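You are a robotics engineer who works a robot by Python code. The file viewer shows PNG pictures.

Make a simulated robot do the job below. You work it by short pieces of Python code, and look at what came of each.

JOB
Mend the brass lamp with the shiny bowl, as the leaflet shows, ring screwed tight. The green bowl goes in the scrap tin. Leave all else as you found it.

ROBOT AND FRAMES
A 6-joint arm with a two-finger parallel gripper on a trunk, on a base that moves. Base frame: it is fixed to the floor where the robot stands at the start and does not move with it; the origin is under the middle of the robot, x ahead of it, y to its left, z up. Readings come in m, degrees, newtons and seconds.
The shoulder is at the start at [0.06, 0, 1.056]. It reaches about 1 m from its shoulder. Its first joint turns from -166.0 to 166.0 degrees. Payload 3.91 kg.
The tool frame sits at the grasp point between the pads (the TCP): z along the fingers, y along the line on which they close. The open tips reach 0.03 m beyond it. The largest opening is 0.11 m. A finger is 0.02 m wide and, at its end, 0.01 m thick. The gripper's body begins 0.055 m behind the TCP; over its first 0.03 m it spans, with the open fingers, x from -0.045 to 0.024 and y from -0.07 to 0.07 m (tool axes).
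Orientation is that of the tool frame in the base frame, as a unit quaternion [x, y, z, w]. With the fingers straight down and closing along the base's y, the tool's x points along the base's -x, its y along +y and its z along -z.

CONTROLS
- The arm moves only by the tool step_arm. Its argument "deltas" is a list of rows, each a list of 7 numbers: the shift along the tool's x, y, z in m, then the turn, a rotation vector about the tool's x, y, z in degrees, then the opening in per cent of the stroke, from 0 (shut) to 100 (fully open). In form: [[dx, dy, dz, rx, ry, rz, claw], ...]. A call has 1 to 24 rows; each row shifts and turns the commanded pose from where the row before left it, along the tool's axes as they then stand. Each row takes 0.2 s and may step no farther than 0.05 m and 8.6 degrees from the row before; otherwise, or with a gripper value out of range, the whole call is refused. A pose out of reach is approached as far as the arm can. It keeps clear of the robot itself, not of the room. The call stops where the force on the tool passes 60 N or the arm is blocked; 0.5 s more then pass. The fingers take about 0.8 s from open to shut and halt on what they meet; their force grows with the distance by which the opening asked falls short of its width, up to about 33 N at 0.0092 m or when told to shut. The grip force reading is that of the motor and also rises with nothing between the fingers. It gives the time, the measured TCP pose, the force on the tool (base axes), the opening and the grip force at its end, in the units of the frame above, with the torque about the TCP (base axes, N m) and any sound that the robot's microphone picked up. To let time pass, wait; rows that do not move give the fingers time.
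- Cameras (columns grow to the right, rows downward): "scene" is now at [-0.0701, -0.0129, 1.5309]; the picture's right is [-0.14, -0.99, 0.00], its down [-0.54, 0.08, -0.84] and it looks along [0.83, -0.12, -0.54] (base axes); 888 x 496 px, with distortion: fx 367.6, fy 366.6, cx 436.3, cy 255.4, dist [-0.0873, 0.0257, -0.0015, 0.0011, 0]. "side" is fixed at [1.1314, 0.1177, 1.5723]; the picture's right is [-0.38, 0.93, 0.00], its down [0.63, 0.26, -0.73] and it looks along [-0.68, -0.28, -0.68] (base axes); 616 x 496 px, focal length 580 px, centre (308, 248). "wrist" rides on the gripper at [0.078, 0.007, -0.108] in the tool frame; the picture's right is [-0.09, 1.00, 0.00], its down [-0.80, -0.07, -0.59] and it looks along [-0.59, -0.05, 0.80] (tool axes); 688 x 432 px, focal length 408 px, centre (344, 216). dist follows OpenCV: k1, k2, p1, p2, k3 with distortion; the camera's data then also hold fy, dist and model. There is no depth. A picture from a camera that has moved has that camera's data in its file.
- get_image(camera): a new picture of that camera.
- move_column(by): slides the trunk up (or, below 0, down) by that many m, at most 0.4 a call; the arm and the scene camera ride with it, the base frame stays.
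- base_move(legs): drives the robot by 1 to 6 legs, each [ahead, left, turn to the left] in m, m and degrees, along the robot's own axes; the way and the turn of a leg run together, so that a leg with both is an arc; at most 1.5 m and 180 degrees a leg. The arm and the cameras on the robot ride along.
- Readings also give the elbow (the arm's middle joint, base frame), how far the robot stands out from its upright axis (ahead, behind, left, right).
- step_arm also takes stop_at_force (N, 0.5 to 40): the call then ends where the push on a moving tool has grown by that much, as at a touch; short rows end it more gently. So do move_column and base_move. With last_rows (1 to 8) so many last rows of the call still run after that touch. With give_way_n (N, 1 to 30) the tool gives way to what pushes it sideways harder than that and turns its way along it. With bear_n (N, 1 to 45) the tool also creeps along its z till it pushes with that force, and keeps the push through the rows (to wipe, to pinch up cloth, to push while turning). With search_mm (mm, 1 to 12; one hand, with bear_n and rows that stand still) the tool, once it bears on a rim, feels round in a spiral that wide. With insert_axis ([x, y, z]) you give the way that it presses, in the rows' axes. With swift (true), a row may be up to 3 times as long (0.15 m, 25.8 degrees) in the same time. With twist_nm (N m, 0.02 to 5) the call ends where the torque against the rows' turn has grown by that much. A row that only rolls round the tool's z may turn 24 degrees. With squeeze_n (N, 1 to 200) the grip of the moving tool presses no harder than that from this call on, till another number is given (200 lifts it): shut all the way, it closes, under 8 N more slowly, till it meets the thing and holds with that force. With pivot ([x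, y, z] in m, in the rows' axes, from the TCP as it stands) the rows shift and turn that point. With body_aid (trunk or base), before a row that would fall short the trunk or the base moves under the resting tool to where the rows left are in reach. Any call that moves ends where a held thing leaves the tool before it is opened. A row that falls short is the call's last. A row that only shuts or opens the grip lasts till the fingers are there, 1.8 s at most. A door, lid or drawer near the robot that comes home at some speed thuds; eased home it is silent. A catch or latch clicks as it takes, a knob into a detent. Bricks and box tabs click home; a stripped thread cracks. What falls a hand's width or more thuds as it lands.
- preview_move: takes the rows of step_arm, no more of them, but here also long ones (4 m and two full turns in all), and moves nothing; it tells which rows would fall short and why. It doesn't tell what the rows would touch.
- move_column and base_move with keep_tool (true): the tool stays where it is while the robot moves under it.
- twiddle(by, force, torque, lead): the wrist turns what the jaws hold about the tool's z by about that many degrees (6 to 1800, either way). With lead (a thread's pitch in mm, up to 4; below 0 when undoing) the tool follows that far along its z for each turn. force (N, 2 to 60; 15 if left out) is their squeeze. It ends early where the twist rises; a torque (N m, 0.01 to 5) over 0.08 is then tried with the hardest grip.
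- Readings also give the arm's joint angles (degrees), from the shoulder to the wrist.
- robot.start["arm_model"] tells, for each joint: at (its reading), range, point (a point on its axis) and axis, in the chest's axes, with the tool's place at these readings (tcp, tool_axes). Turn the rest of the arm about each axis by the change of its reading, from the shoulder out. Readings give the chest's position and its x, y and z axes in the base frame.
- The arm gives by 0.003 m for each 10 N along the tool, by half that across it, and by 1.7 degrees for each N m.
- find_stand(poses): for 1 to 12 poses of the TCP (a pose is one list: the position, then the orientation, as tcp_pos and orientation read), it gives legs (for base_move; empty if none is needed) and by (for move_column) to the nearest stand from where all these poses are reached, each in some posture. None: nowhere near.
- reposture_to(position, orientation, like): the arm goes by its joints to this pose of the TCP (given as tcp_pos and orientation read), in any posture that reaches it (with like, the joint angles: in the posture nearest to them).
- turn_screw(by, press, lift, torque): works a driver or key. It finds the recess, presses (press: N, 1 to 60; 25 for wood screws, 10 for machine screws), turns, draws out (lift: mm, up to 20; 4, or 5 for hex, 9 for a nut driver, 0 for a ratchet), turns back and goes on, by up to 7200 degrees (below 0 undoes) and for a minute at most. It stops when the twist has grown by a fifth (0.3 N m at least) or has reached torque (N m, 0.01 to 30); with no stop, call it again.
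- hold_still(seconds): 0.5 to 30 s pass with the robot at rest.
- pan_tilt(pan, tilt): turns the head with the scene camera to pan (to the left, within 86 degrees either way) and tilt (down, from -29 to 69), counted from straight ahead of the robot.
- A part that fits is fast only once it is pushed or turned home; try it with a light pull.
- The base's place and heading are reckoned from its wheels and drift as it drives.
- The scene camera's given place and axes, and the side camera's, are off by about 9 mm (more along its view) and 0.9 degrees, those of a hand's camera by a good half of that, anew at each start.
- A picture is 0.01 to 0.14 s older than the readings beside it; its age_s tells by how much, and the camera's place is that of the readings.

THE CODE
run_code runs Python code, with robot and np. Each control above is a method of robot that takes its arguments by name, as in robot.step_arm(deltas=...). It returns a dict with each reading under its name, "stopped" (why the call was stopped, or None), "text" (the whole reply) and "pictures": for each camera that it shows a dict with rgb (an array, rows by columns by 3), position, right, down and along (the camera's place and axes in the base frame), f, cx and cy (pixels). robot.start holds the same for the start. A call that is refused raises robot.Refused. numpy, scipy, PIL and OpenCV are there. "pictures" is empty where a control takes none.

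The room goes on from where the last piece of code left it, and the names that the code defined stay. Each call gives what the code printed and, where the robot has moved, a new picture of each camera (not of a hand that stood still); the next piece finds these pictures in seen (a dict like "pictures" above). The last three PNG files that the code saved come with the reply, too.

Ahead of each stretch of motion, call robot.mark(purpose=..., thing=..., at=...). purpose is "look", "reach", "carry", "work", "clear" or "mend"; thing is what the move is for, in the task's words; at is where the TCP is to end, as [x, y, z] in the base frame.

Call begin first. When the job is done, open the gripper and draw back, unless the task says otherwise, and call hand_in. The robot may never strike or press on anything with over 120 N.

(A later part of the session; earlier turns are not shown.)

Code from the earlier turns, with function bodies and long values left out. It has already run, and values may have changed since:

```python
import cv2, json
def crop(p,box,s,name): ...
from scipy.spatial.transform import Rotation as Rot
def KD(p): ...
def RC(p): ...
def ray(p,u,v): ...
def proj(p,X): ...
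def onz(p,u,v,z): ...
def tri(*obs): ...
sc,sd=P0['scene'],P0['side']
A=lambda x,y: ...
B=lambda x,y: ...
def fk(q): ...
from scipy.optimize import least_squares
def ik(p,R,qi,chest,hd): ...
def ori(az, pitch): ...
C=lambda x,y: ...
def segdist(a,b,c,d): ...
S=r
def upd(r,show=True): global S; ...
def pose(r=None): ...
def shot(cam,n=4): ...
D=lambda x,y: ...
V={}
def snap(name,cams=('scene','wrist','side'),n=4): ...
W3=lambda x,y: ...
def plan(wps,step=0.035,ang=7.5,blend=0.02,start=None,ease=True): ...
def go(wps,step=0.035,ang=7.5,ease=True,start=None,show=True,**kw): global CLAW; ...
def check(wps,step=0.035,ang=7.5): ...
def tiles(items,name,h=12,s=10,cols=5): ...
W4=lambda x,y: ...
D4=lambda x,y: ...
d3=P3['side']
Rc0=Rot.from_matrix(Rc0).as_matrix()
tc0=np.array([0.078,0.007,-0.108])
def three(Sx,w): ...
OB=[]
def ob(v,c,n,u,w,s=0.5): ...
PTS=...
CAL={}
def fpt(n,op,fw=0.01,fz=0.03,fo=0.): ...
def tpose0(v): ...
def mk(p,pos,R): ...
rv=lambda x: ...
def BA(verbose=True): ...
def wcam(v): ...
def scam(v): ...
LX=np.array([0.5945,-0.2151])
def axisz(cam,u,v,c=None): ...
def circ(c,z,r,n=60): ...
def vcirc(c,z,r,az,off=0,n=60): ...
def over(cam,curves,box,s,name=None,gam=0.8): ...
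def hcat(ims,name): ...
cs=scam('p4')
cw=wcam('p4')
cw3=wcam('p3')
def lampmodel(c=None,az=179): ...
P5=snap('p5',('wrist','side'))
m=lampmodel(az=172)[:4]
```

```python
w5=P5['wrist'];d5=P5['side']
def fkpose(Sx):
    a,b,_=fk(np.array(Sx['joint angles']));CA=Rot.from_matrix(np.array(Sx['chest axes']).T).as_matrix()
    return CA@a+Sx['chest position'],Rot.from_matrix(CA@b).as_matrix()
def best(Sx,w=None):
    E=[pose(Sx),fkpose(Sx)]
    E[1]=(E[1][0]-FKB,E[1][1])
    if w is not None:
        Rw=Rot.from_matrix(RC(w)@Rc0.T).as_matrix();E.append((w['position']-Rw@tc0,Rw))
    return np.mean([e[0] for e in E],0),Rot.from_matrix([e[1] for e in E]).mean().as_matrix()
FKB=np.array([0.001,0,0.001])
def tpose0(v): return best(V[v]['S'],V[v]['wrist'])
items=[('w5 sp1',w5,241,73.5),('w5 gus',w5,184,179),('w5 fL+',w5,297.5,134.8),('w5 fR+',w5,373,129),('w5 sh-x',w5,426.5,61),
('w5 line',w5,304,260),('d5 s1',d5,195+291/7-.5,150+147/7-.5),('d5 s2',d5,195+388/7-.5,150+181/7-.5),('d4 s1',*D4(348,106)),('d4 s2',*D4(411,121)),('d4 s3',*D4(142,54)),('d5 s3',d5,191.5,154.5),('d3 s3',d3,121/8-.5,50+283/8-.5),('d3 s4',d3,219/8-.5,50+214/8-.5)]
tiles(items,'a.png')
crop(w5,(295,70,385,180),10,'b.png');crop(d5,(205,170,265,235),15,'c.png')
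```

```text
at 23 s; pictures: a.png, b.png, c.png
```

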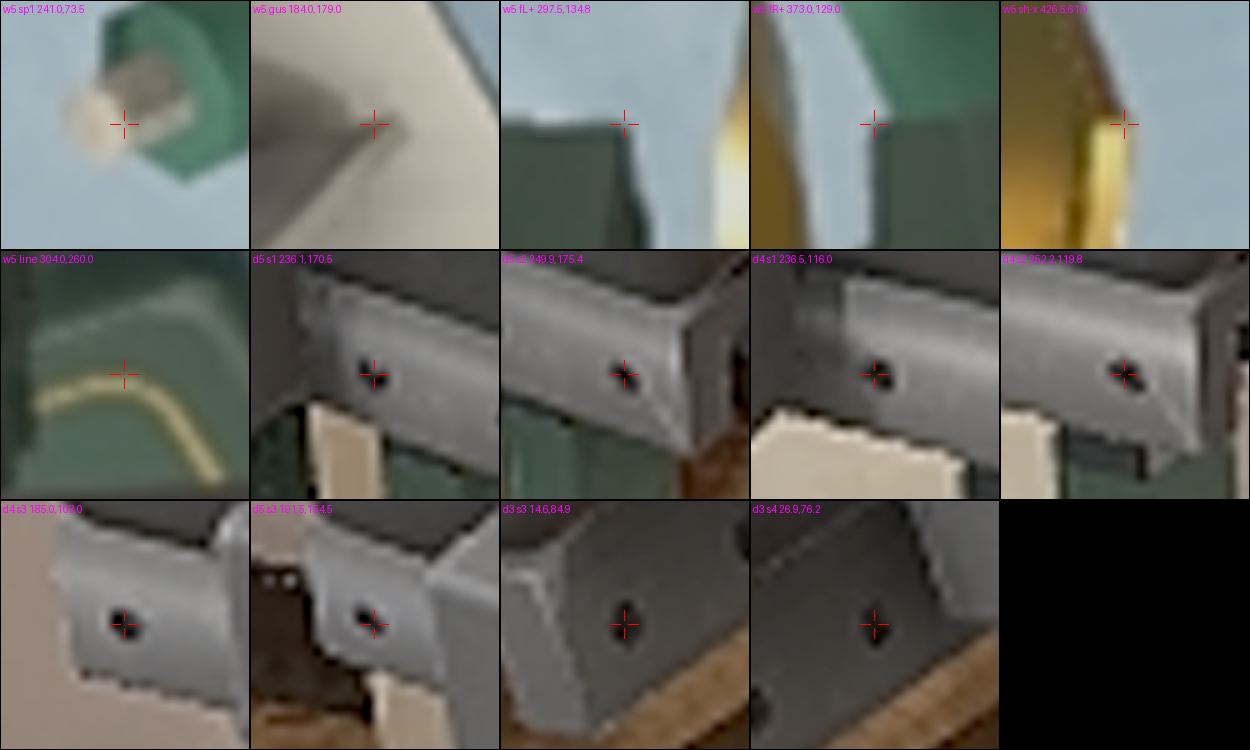

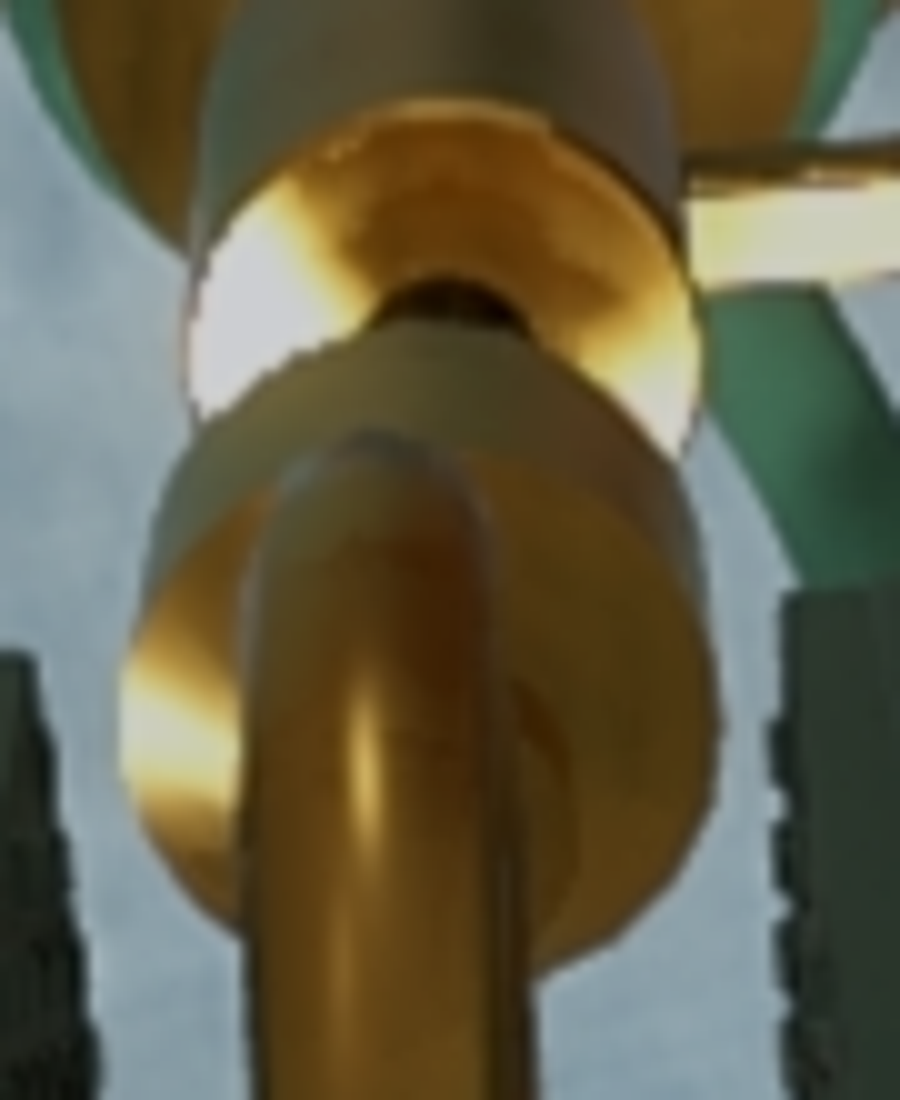

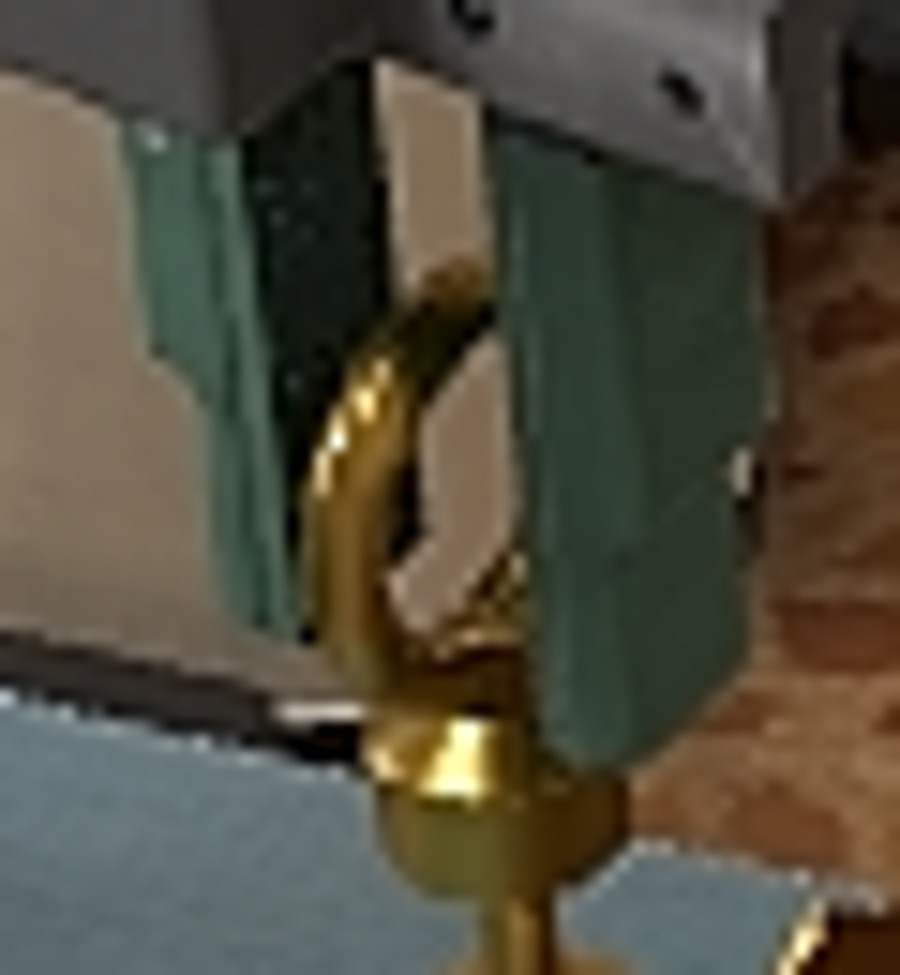

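```python
TP={'t1':[-0.024,0.035,-0.065],'t2':[-0.024,0.055,-0.065],'t3':[-0.024,-0.035,-0.065]}
CI={'nutT':[.5945,-.2151,1.048,.012],'nutB':[.5945,-.2151,1.0375,.012]};CO=[];COAX=[('nutT','nutB')]
def co(v,c,n,pts,box,s,sg=0.6):
    for x,y in pts: CO.append((v,c,n,box[0]+x/s-.5,box[1]+y/s-.5,sg))
for n,u,v in [('sp1',238.8,73.8),('gus',186.2,179),('fL+',297.8,134.6),('fR+',372.8,128.9),('line',305.4,261.5)]: ob('p5','wrist',n,u,v,.6)
ob('p5','wrist','sh-x',425.3,60.6,1)
for n,u,v in [('t1',236.1,170.6),('t2',250,175.5),('t3',191,154.1)]: ob('p5','side',n,u,v,.3)
for n,u,v in [('t1',236.8,116.1),('t2',252.4,119.8),('t3',185.1,103.1)]: ob('p4','side',n,u,v,.3)
ob('p5','side','fL-',205+303/15-.5,170+643/15-.5,.7)
co('p5','wrist','nutT',[(119,720),(150,850),(235,935),(545,972),(660,900),(720,730),(690,600),(560,482),(200,540)],(295,70),10)
co('p5','wrist','nutB',[(440,318),(300,350),(205,420),(580,360),(675,465)],(295,70),10)
co('p4','wrist','nutT',[(682-630,275),(710-630,365),(775-630,412),(905-630,415),(975-630,365),(1002-630,280)],(305,50),7.3)
co('p4','wrist','nutB',[(850-630,68),(770-630,92),(725-630,138),(930-630,92),(985-630,155)],(305,50),7.3)
co('p4','side','nutT',[(197,560),(235,596),(300,607),(380,590),(440,545),(447,510),(415,478)],(215,180),14)
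co('p4','side','nutB',[(222,672),(260,696),(320,702),(390,685),(440,645)],(215,180),14)
def BA(verbose=True):
    views=sorted({o[0] for o in OB+CO});names=sorted({o[2] for o in OB if o[2][0]!='f'});T0={v:tpose0(v) for v in views};cn=sorted({o[2] for o in CO})
    nv=len(views);k0=15+6*nv;k1=k0+3*len(names);Rsd=Rot.from_matrix(RC(sd)).as_matrix()
    def un(x):
        he,sd_,fg=x[:6],x[6:12],x[12:15];k=15;T={}
        for v in views: T[v]=(T0[v][0]+x[k:k+3]*1e-3,rv(x[k+3:k+6])@T0[v][1]);k+=6
        X={n:np.array({**PTS,**TP}[n])+x[k+3*i:k+3*i+3]*1e-3 for i,n in enumerate(names)}
        X.update({n:np.array(CI[n])+x[k1+4*i:k1+4*i+4]*1e-3 for i,n in enumerate(cn)})
        return tc0+he[:3]*1e-3,Rc0@rv(he[3:]),(sd['position']+sd_[:3]*1e-3,Rsd@rv(sd_[3:])),fg*1e-3,T,X
    def f(x,raw=False):
        tc,Rc,sdc,fg,T,X=un(x);res=[];r2=[]
        def cam(v,c):
            p,R=T[v]
            return (*sdc,580.2,np.array([307.5,247.5])) if c=='side' else (p+R@tc,R@Rc,407.6,np.array([343.5,215.5]))
        for v,c,n,u,w,s in OB:
            p,R=T[v];o,Rk,ff,cc=cam(v,c)
            Xp=p+R@fpt(n,V[v]['S']['opening'],.01+fg[0],.03+fg[1],fg[2]) if n[0]=='f' else (p+R@X[n] if n in TP else X[n])
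            Xc=(Xp-o)@Rk;res.append((Xc[:2]/Xc[2]*ff+cc-[u,w])/(1 if raw else s))
        for v,c,n,u,w,s in CO:
            o,Rk,ff,cc=cam(v,c);d=Rk@np.r_[(np.array([u,w])-cc)/ff,1];t=(X[n][2]-o[2])/d[2];Y=o+t*d
            r2.append((np.hypot(*(Y[:2]-X[n][:2]))-X[n][3])*ff/t*.85/(1 if raw else s))
        if raw: return res,r2
        ex=[(X[a][:2]-X[b][:2])/1e-4 for a,b in COAX]
        return np.r_[np.ravel(res),r2,np.ravel(ex),x[:3]/3.5,x[3:6]/.4,x[6:9]/15,x[9:12]/1.,x[12:15]/[.6,.6,.6],x[15:k0]/np.tile([.6,.6,.6,.07,.07,.07],nv),x[k0:]/100]
    s=least_squares(f,np.zeros(k1+4*len(cn)),max_nfev=8)
    sg=np.sqrt(np.diag(np.linalg.inv(s.jac.T@s.jac)));tc,Rc,sdc,fg,T,X=un(s.x)
    sdc=mk(sd,*sdc);sdc['cx']-=.5;sdc['cy']-=.5
    CAL.update(tc=tc,Rc=Rc,side=sdc,T=T,X=X,fg=fg)
    if verbose:
        print('cost',s.cost,'n',2*len(OB)+len(CO));print('he',s.x[:6].round(2),sg[:6].round(2));print('side',s.x[6:12].round(2),sg[6:12].round(2));print('fg',s.x[12:15].round(2))
        for i,v in enumerate(views): print(v,T[v][0],s.x[15+6*i:21+6*i].round(2))
        for i,n in enumerate(names): print(n,X[n],sg[k0+3*i:k0+3*i+3].round(1))
        for i,n in enumerate(cn): print(n,X[n],sg[k1+4*i:k1+4*i+4].round(1))
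        a,b=f(s.x,True)
        for o,e in zip(OB+CO,a+b):
            if np.abs(e).max()>1.0: print('  res',o[:3],np.round(e,1))
BA()
p,R=CAL['T']['p5'];print('nut in tool',R.T@(CAL['X']['nutT'][:3]-p),Rot.from_matrix(R@ori(172,90).T).as_rotvec(degrees=True))
print(np.mean([CAL['X'][n] for n in ('sp1','sp2','sp3')],0))
```

```text
cost 19.28539662174232 n 117
he [-4.26 -0.24  0.   -0.19  0.88 -0.3 ] [0.48 0.34 0.79 0.17 0.11 0.09]
side [-5.61 -1.53 -0.86 -0.16 -0.41 -0.4 ] [5.11 3.82 4.4  0.38 0.3  0.19]
fg [-0.46 -0.    0.86]
p3 [ 0.6763 -0.4247  1.2077] [ 0.14 -0.02 -0.31 -0.02  0.01 -0.02]
p4 [ 0.5904 -0.212   1.1612] [-0.22  0.53  0.41  0.03  0.01  0.01]
p5 [ 0.5946 -0.214   1.0882] [ 0.09 -0.51 -0.1  -0.03 -0.03  0.01]
gus [ 0.7196 -0.4174  0.8033] [1.  1.5 3.3]
line [ 0.8655 -0.3193  0.8069] [1.2 0.9 2.8]
sh-x [ 0.5734 -0.1749  1.036 ] [0.6 0.5 1.2]
sp1 [ 0.5858 -0.2743  0.9456] [0.5 0.6 1.6]
sp2 [ 0.5464 -0.176   0.9451] [0.9 0.9 1.8]
sp3 [ 0.6506 -0.1915  0.9455] [0.6 0.6 1.6]
t1 [-0.0207  0.0234 -0.0623] [3.5 2.7 2.9]
t2 [-0.02    0.0437 -0.0621] [3.5 2.5 2.9]
t3 [-0.0215 -0.0469 -0.0627] [3.7 3.3 3. ]
nutB [ 0.5938 -0.2142  1.0359  0.0119] [0.5 0.4 1.1 0.3]
nutT [ 0.5938 -0.2143  1.0489  0.0119] [0.5 0.4 0.9 0.1]
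nut in tool [ 0.0005 -0.0002  0.0394] [-0.1419  0.3264  0.2322]
[ 0.5943 -0.2139  0.9454]
at 23 s; pictures: none, as the robot has not moved
```

```python
robot.mark(purpose="work",thing="unscrew the ring",at=[0.5943,-0.214,1.089])
upd(robot.step_arm(deltas=[[0,0,0,0,0,0,0],[0,0,0,0,0,0,0]]));CLAW=0
snap('g0',('wrist','side'),2)
if S['opening']<0.012 and np.linalg.norm(S['force'])<8:
    upd(robot.step_arm(deltas=[[0,0,0,0,0,-a,0] for a in (2,3,4,5,6)],twist_nm=0.6))
    snap('g1',('wrist','side'),2)
    hcat([over(scam(v),[],(195,150,305,370),4) for v in ('p5','g0','g1')],'a.png')
```

```text
{'time': 24.2, 'tcp_pos': [0.5937, -0.2138, 1.088], 'force': [-0.2, -1.3, 1.5], 'wrist_torque': [0.07, 0.01, -0.05], 'opening': 0.0078, 'grip_force': 33.0, 'joint angles': [-28.1, 54.5, 0.0, 46.2, 0.3, 79.1, 131.3], 'stopped': None}
  >> mean force: [0.12, -0.37, 0.32]
  >> joints allow a turn about the tool's z of: [40.0, -300.0]
{'time': 25.8, 'tcp_pos': [0.5936, -0.2138, 1.088], 'force': [0.9, -0.3, -1.0], 'wrist_torque': [-0.01, 0.05, -0.1], 'opening': 0.0078, 'grip_force': 33.2, 'joint angles': [-28.1, 54.5, 0.0, 46.2, 0.2, 79.1, 111.5], 'stopped': None}
  >> joints allow a turn about the tool's z of: [60.0, -280.0]
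at 26 s; pictures: scene, wrist, side, a.png
```

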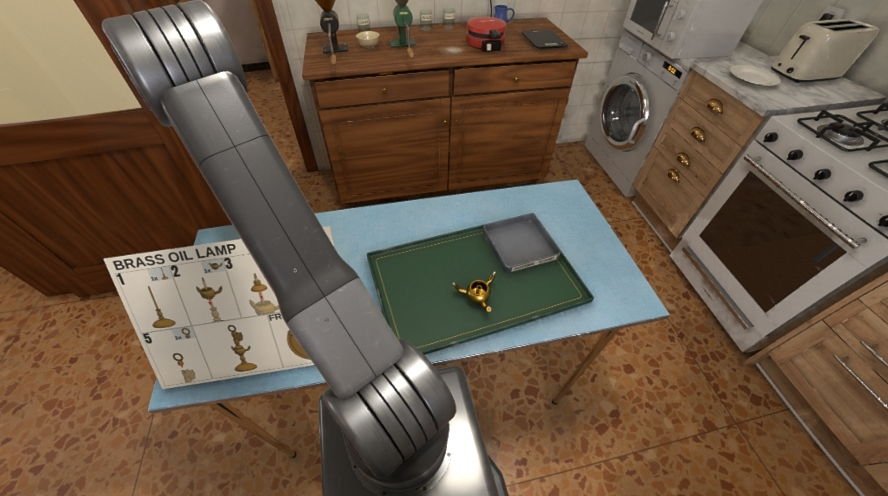

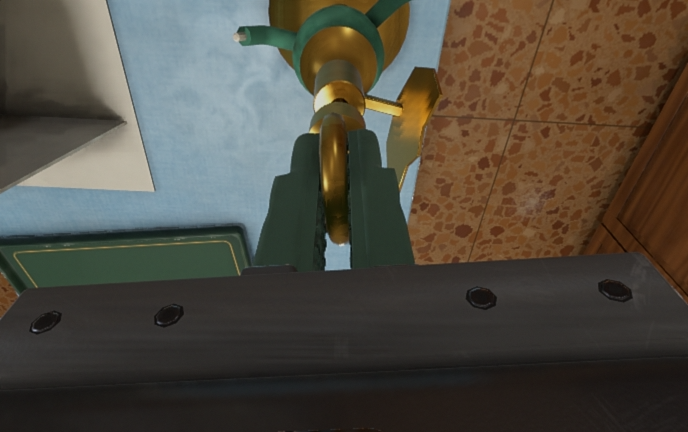

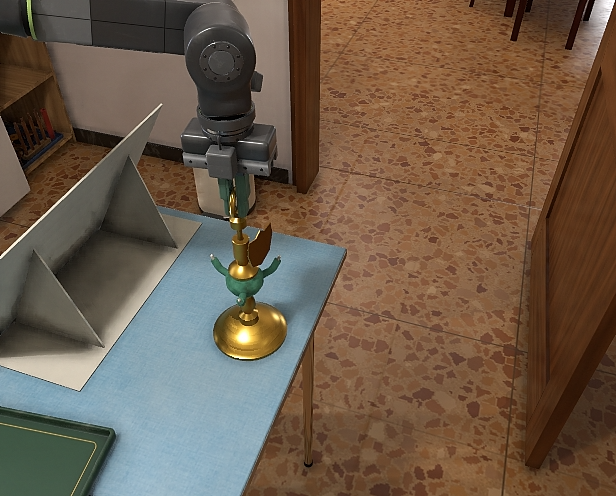

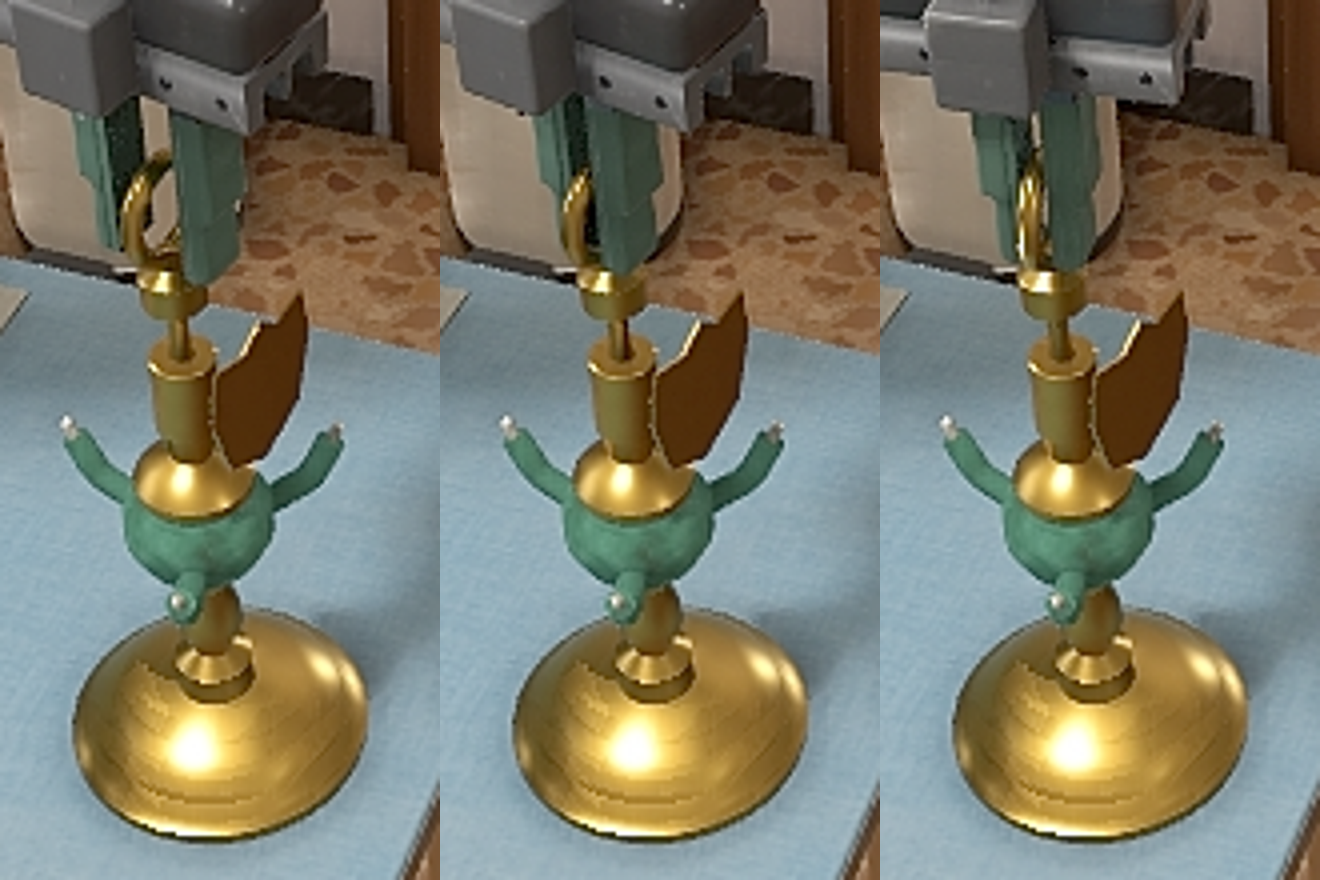

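```python
def rolls(tot,claw,mx=22):
    n=int(np.ceil(abs(tot)/mx))+1;w=np.ones(n);w[0]=w[-1]=.5;w*=tot/w.sum()
    return [[0,0,0,0,0,float(a),claw] for a in w]
still=lambda n,c:[[0,0,0,0,0,0,c]]*n
upd(robot.step_arm(deltas=rolls(-270,0)+still(3,0),twist_nm=0.5))
snap('g2',('wrist','side'),3)
hcat([over(scam(v),[],(205,180,290,310),6) for v in ('g1','g2')],'a.png')
```

```text
{'time': 29.2, 'tcp_pos': [0.5957, -0.2131, 1.0885], 'force': [-2.7, 0.3, 1.2], 'wrist_torque': [0.03, 0.02, -0.03], 'opening': 0.0078, 'grip_force': 32.7, 'joint angles': [-28.2, 54.3, 0.0, 46.5, 0.0, 78.8, -158.5], 'stopped': None}
  >> mean force: [-2.64, -0.11, 0.56]
  >> joints allow a turn about the tool's z of: [330.0, -10.0]
at 29 s; pictures: scene, wrist, side, a.png
```

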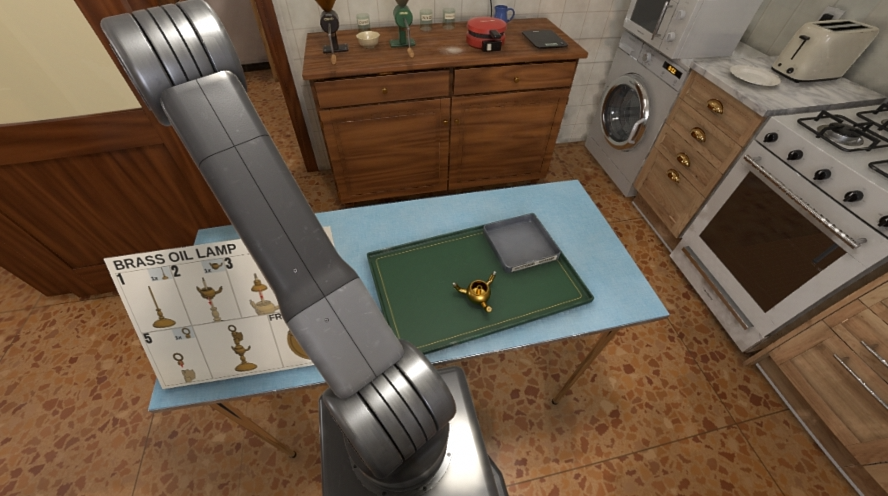

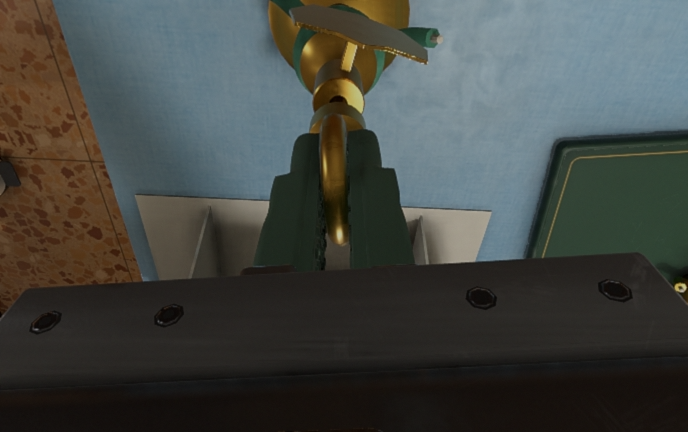

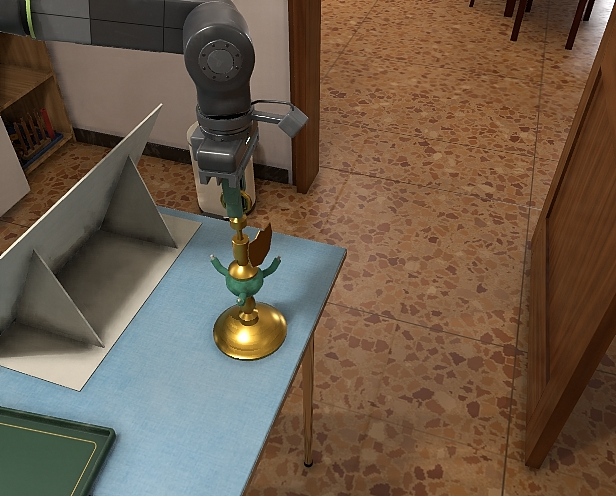

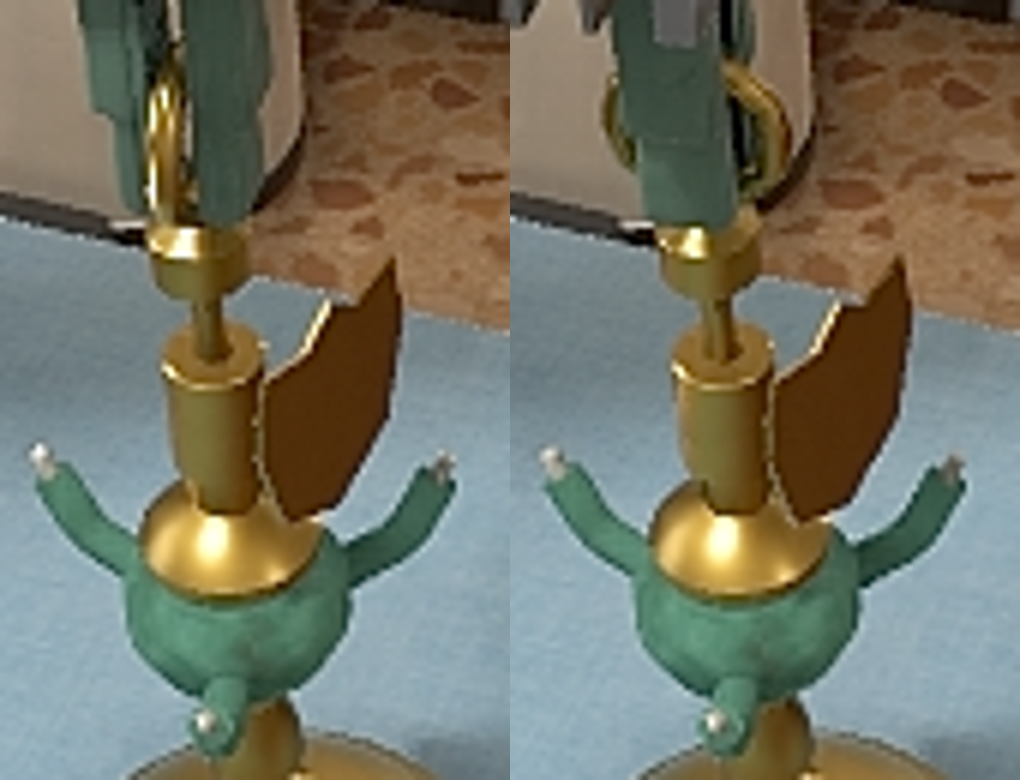

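```python
def brow(d,claw,rot=(0,0,0)):
    R=pose()[1];return [float(v) for v in np.r_[R.T@np.array(d,float),R.T@np.array(rot,float),claw]]
def mf(r=None):
    r=r or S
    return np.array(r.get('mean force',r['force']),float)
upd(robot.step_arm(deltas=[brow([-0.0015,-0.0003,0.0012],0)]+still(4,0)))
snap('g3',('wrist','side'),3)
def shift(a,b,box,cam='side'):
    g=lambda v:cv2.GaussianBlur(cv2.cvtColor(V[v][cam]['rgb'],cv2.COLOR_RGB2GRAY).astype(np.float32),(0,0),0.8)[box[1]:box[3],box[0]:box[2]]
    return cv2.findTransformECC(g(a),g(b),np.eye(2,3,dtype=np.float32),cv2.MOTION_TRANSLATION,(3,100,1e-6),None,1)[1][:,2].round(2)
for v in ('g0','g1','g2','g3'): print(v,'foot',shift('p5',v,(205,325,295,368)),'bowl',shift('p5',v,(205,250,285,305)),'nut',shift('p5',v,(226,224,250,235)))
```

```text
{'time': 30.3, 'tcp_pos': [0.5955, -0.213, 1.0885], 'force': [3.2, -1.0, -3.0], 'wrist_torque': [0.01, -0.01, 0.02], 'opening': 0.0078, 'grip_force': 33.0, 'joint angles': [-28.3, 54.4, 0.0, 46.4, -0.1, 79.0, -158.2], 'stopped': None}
  >> mean force: [2.46, -0.8, -2.59]
  >> joints allow a turn about the tool's z of: [330.0, -10.0]
g0 foot [0.01 0.01] bowl [-0.05 -0.03] nut [-0.02  0.02]
g1 foot [0.03 0.02] bowl [-0.04 -0.04] nut [-0.22 -0.02]
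g2 foot [-0.03 -0.  ] bowl [-0.12 -0.06] nut [-0.2  -0.66]
g3 foot [-0.05 -0.01] bowl [-0.08 -0.07] nut [-0.26 -0.56]
at 30 s; pictures: scene, wrist, side
```

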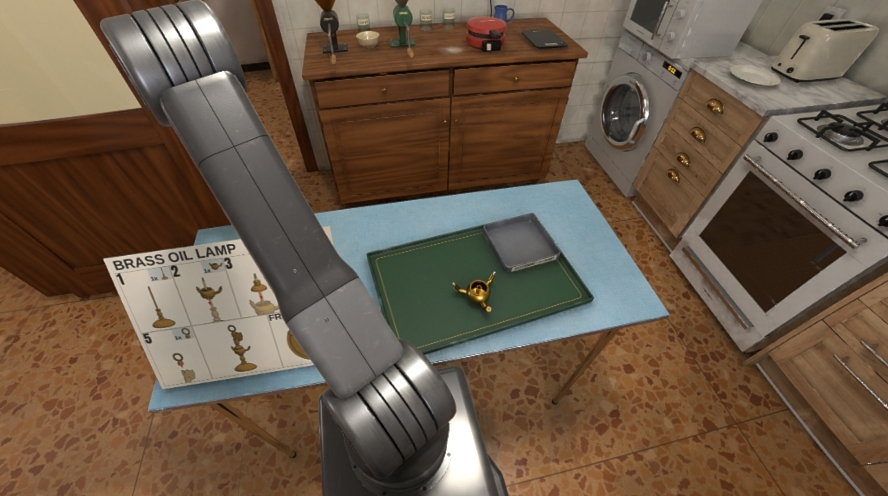

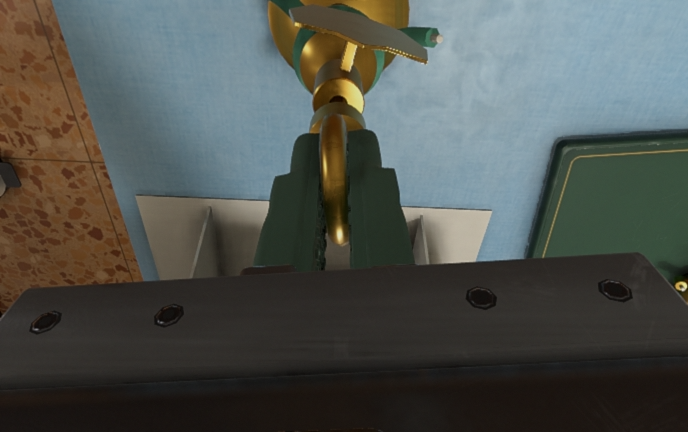

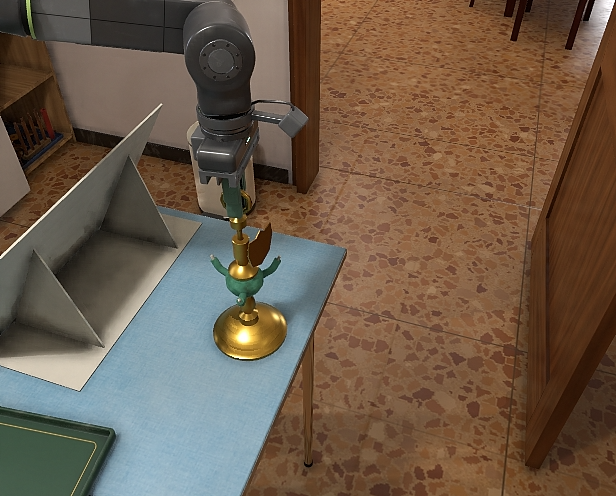

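```python
TURN=290
def undo_stroke(corr,lift=0.0016):
    global TURN
    r1=brow(corr,58);r1[5]=8
    upd(robot.step_arm(deltas=still(1,58)+[r1]+[[0,0,0,0,0,a,58] for a in [23]*7+[11]]+still(1,0)),False)
    print('grip',S['opening'],S['force'],S['stopped'])
    if S['stopped'] or not 0.005<S['opening']<0.011: return False
    upd(robot.step_arm(deltas=[[0,0,0,0,0,-a,0] for a in [11]+[23]*7]+[[0,0,-lift,0,0,-8,0]]+still(4,0),twist_nm=0.5))
    TURN+=180;v='u%d'%TURN;snap(v,('wrist','side'),3)
    print(TURN,'foot',shift('p5',v,(205,325,295,368)),'bowl',shift('p5',v,(205,250,285,305)),'nut',shift('p5',v,(226,224,250,235)))
    return not S['stopped']
undo_stroke([0.0008,0.0002,0])
hcat([over(scam(v),[],(215,190,265,250),10) for v in ('g3','u470')],'a.png')
```

```text
grip 0.0076 [0.2, -0.2, 0.5] None
{'time': 37.2, 'tcp_pos': [0.5948, -0.2149, 1.0907], 'force': [1.5, 1.3, -3.1], 'wrist_torque': [0.04, -0.01, -0.02], 'opening': 0.0076, 'grip_force': 32.4, 'joint angles': [-28.2, 54.3, 0.0, 46.4, -0.1, 79.1, -158.3], 'stopped': None}
  >> mean force: [1.23, -0.13, -1.93]
  >> joints allow a turn about the tool's z of: [330.0, -10.0]
470 foot [-0.03 -0.01] bowl [-0.08 -0.04] nut [-0.2  -0.48]
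at 37 s; pictures: scene, wrist, side, a.png
```

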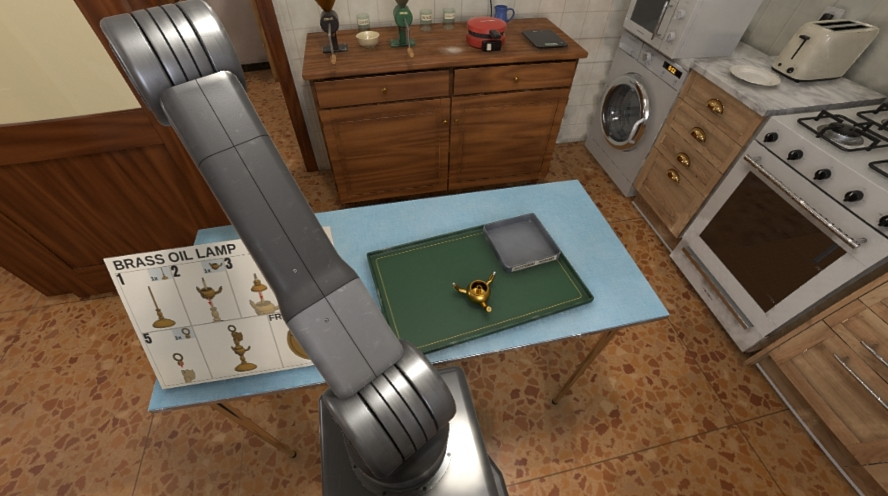

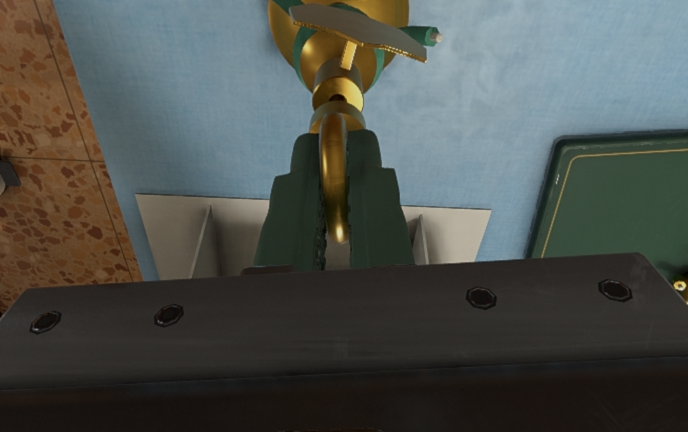

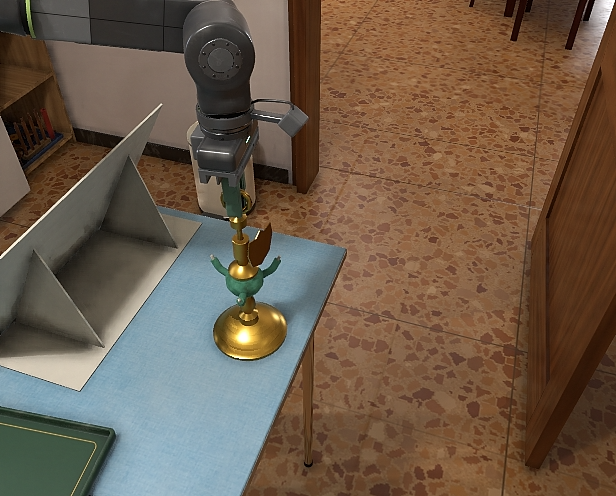

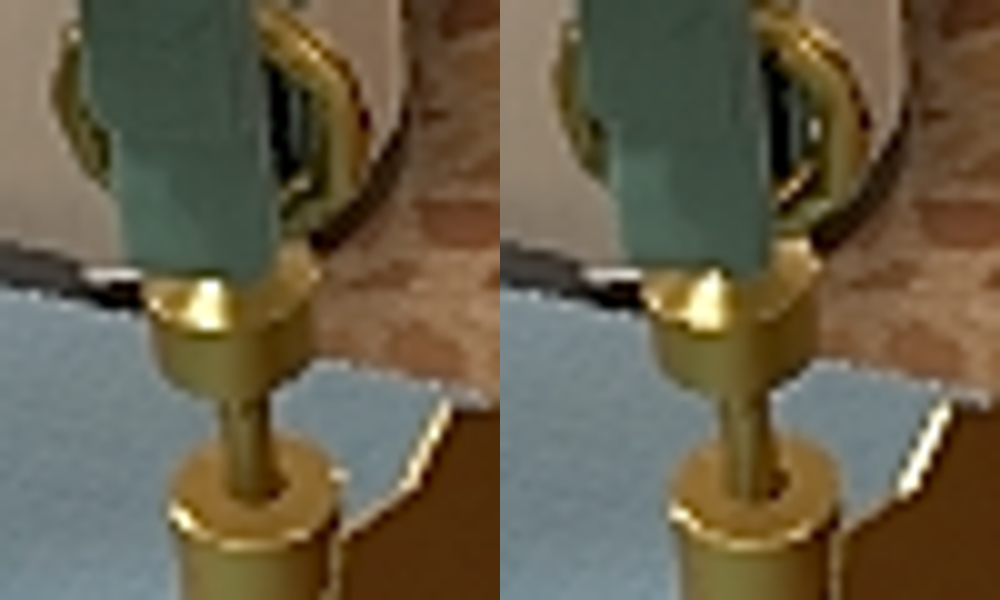

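```python
print('hand side',shift('g3','u470',(190,130,260,205)),shift('g2','g3',(190,130,260,205)),'wristjoint',shift('g1','g2',(185,10,260,100)),shift('g3','u470',(185,10,260,100)))
print('shield',shift('p5','u470',(250,220,276,268)),'sleeve',shift('p5','u470',(230,236,250,262)))
for n,b in dict(nut=(305,100,370,130),ring=(325,200,352,250),wick=(420,20,450,52),tray=(530,125,680,240),foot=(262,10,292,80),sleeve=(310,70,368,100)).items(): print(n,shift('g3','u470',b,'wrist'))
hcat([over(wcam(v),[],(290,40,390,150),4.5) for v in ('g0','g3','u470')],'a.png')
```

```text
hand side [-0.16 -0.72] [ 0.07 -0.2 ] wristjoint [-1.22 -1.41] [-0.28 -0.88]
shield [ 0.08 -0.11] sleeve [ 0.15 -0.14]
nut [-0.3 -1.3]
ring [-0.06 -1.86]
wick [-0.46 -1.04]
tray [-0.76 -0.38]
foot [ 0.08 -0.95]
sleeve [-0.48 -1.4 ]
at 37 s; pictures: a.png
```

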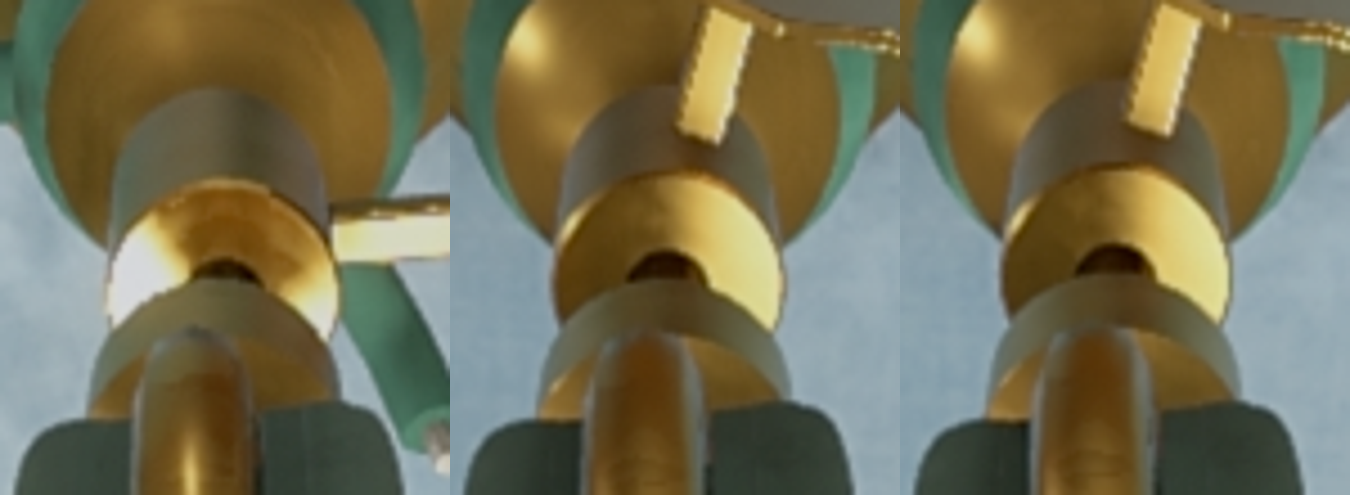

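```python
print([k for k in S.keys()])
back=0.0011
for i in range(5):
    f=mf()
    if f[2]>-1.7: print('free?');break
    ok=undo_stroke([np.clip(f[0]*0.00013,-.0004,.0004),np.clip(f[1]*0.00013,-.0004,.0004),-back],0.0022);back=0.0017
    if not ok: break
v='u%d'%TURN
hcat([over(scam(v_),[],(215,190,265,250),10) for v_ in ('g3',v)],'a.png')
```

```text
['stopped', 'text', 'time', 'tcp_pos', 'orientation', 'force', 'mean force', 'wrist_torque', 'opening', 'grip_force', 'joint angles', 'elbow', "joints allow a turn about the tool's z of", 'trunk travel left (down, up)', 'robot x, y, heading', 'stands out', 'chest position', 'chest axes', 'head pan, tilt', 'pictures']
grip 0.0077 [0.1, 1.1, 1.1] None
{'time': 44.3, 'tcp_pos': [0.5943, -0.2134, 1.0907], 'force': [-0.1, -2.1, -5.5], 'wrist_torque': [0.0, -0.22, 0.05], 'opening': 0.0076, 'grip_force': 32.8, 'joint angles': [-28.1, 54.5, 0.0, 45.9, 0.3, 79.7, -158.6], 'stopped': None}
  >> mean force: [0.01, -2.0, -4.15]
  >> joints allow a turn about the tool's z of: [330.0, -10.0]
650 foot [-0.03 -0.04] bowl [ 0.05 -0.05] nut [ 0.2  -0.64]
grip 0.0079 [-0.3, -0.5, 0.3] None
{'time': 52.2, 'tcp_pos': [0.5939, -0.2131, 1.0911], 'force': [-1.4, 2.9, -4.3], 'wrist_torque': [0.03, 0.04, -0.01], 'opening': 0.0079, 'grip_force': 33.0, 'joint angles': [-28.1, 54.2, 0.0, 46.2, 0.0, 79.3, -158.6], 'stopped': None}
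  >> mean force: [-1.96, 2.57, -3.68]
  >> joints allow a turn about the tool's z of: [330.0, -10.0]
830 foot [ 0.02 -0.04] bowl [-0.07 -0.1 ] nut [-0.18 -1.13]
grip 0.0075 [1.9, -0.4, 0.0] None
{'time': 59.7, 'tcp_pos': [0.5933, -0.2142, 1.0918], 'force': [-1.1, -1.8, -3.5], 'wrist_torque': [-0.17, -0.2, -0.05], 'opening': 0.0075, 'grip_force': 32.7, 'joint angles': [-28.1, 54.3, 0.0, 46.1, 0.2, 79.6, -158.6], 'stopped': None}
  >> mean force: [-0.92, -2.53, -3.58]
  >> joints allow a turn about the tool's z of: [330.0, -10.0]
1010 foot [ 0.01 -0.02] bowl [-0.01 -0.09] nut [-0.16 -1.52]
grip 0.0075 [2.1, -0.3, -0.1] None
{'time': 67.2, 'tcp_pos': [0.5932, -0.2136, 1.0925], 'force': [0.6, 2.5, -4.9], 'wrist_torque': [0.0, -0.18, 0.04], 'opening': 0.0075, 'grip_force': 33.2, 'joint angles': [-28.2, 54.2, 0.0, 46.1, 0.0, 79.3, -158.4], 'stopped': None}
  >> mean force: [0.59, 1.94, -4.66]
  >> joints allow a turn about the tool's z of: [330.0, -10.0]
1190 foot [ 0.   -0.05] bowl [-0.05 -0.12] nut [-0.27 -1.73]
grip 0.0075 [-0.4, -3.2, 0.0] None
{'time': 74.7, 'tcp_pos': [0.5926, -0.2127, 1.0919], 'force': [0.9, 0.9, -5.9], 'wrist_torque': [-0.01, -0.24, 0.04], 'opening': 0.0075, 'grip_force': 33.0, 'joint angles': [-28.1, 54.3, 0.0, 45.9, 0.1, 79.7, -158.5], 'stopped': None}
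  >> mean force: [0.15, 0.37, -4.31]
  >> joints allow a turn about the tool's z of: [330.0, -10.0]
1370 foot [ 0.03 -0.05] bowl [ 0.   -0.12] nut [-0.27 -1.86]
at 75 s; pictures: scene, wrist, side, a.png
```

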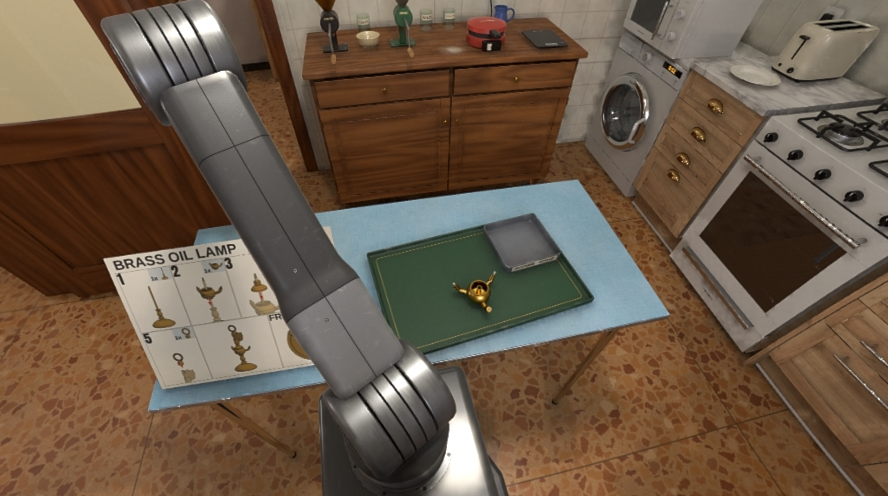

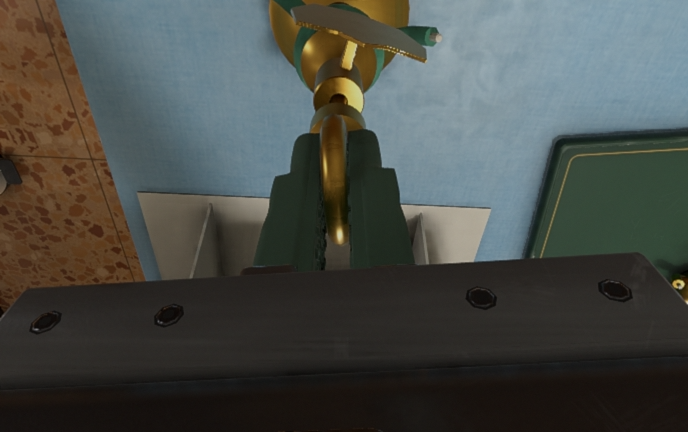

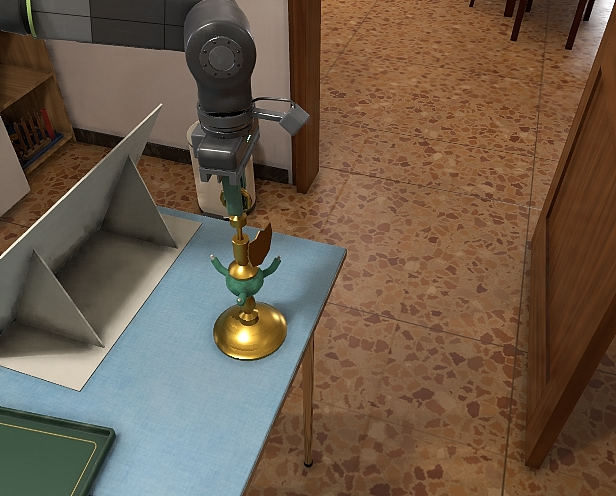

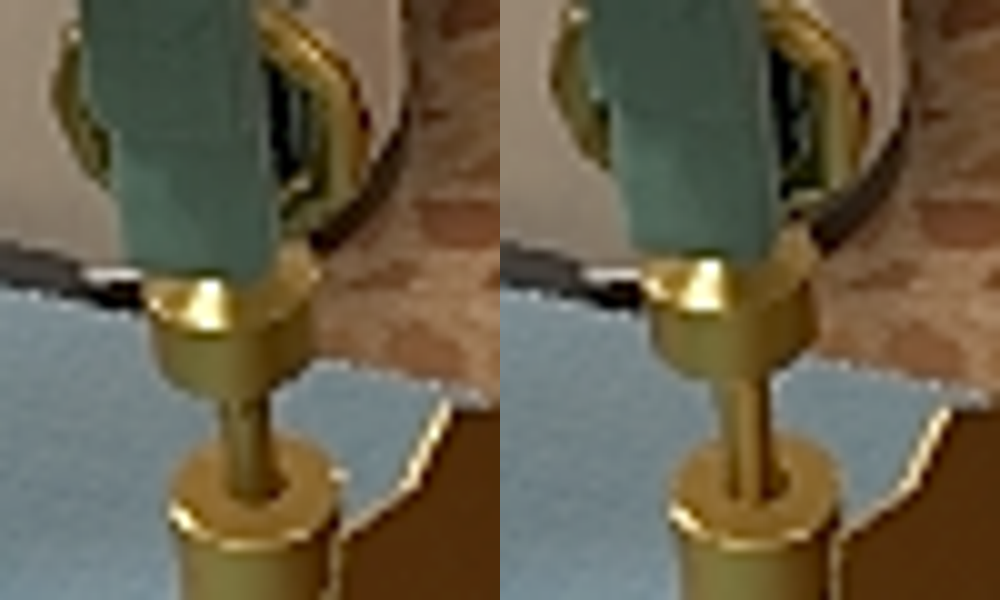

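```python
for i in range(5):
    f=mf()
    if f[2]>-2.2: print('free?');break
    ok=undo_stroke([np.clip(f[0]*0.00008,-.0002,.0002),np.clip(f[1]*0.00004,-.0002,.0002),-0.0017],0.0022)
    if not ok: break
v='u%d'%TURN
hcat([over(scam(v_),[],(215,190,265,250),10) for v_ in ('g3',v)],'a.png')
```

```text
grip 0.0075 [-0.4, 1.1, -0.1] None
{'time': 82.0, 'tcp_pos': [0.5946, -0.2139, 1.0949], 'force': [1.3, -0.2, -1.0], 'wrist_torque': [-0.01, -0.02, -0.01], 'opening': 0.0075, 'grip_force': 32.9, 'joint angles': [-28.2, 54.4, 0.0, 45.4, 0.2, 80.3, -158.4], 'stopped': None}
  >> mean force: [0.45, -0.29, -0.31]
  >> joints allow a turn about the tool's z of: [330.0, -10.0]
1550 foot [ 0.02 -0.05] bowl [ 0.02 -0.1 ] nut [-0.59 -3.48]
free?
at 82 s; pictures: scene, wrist, side, a.png
```

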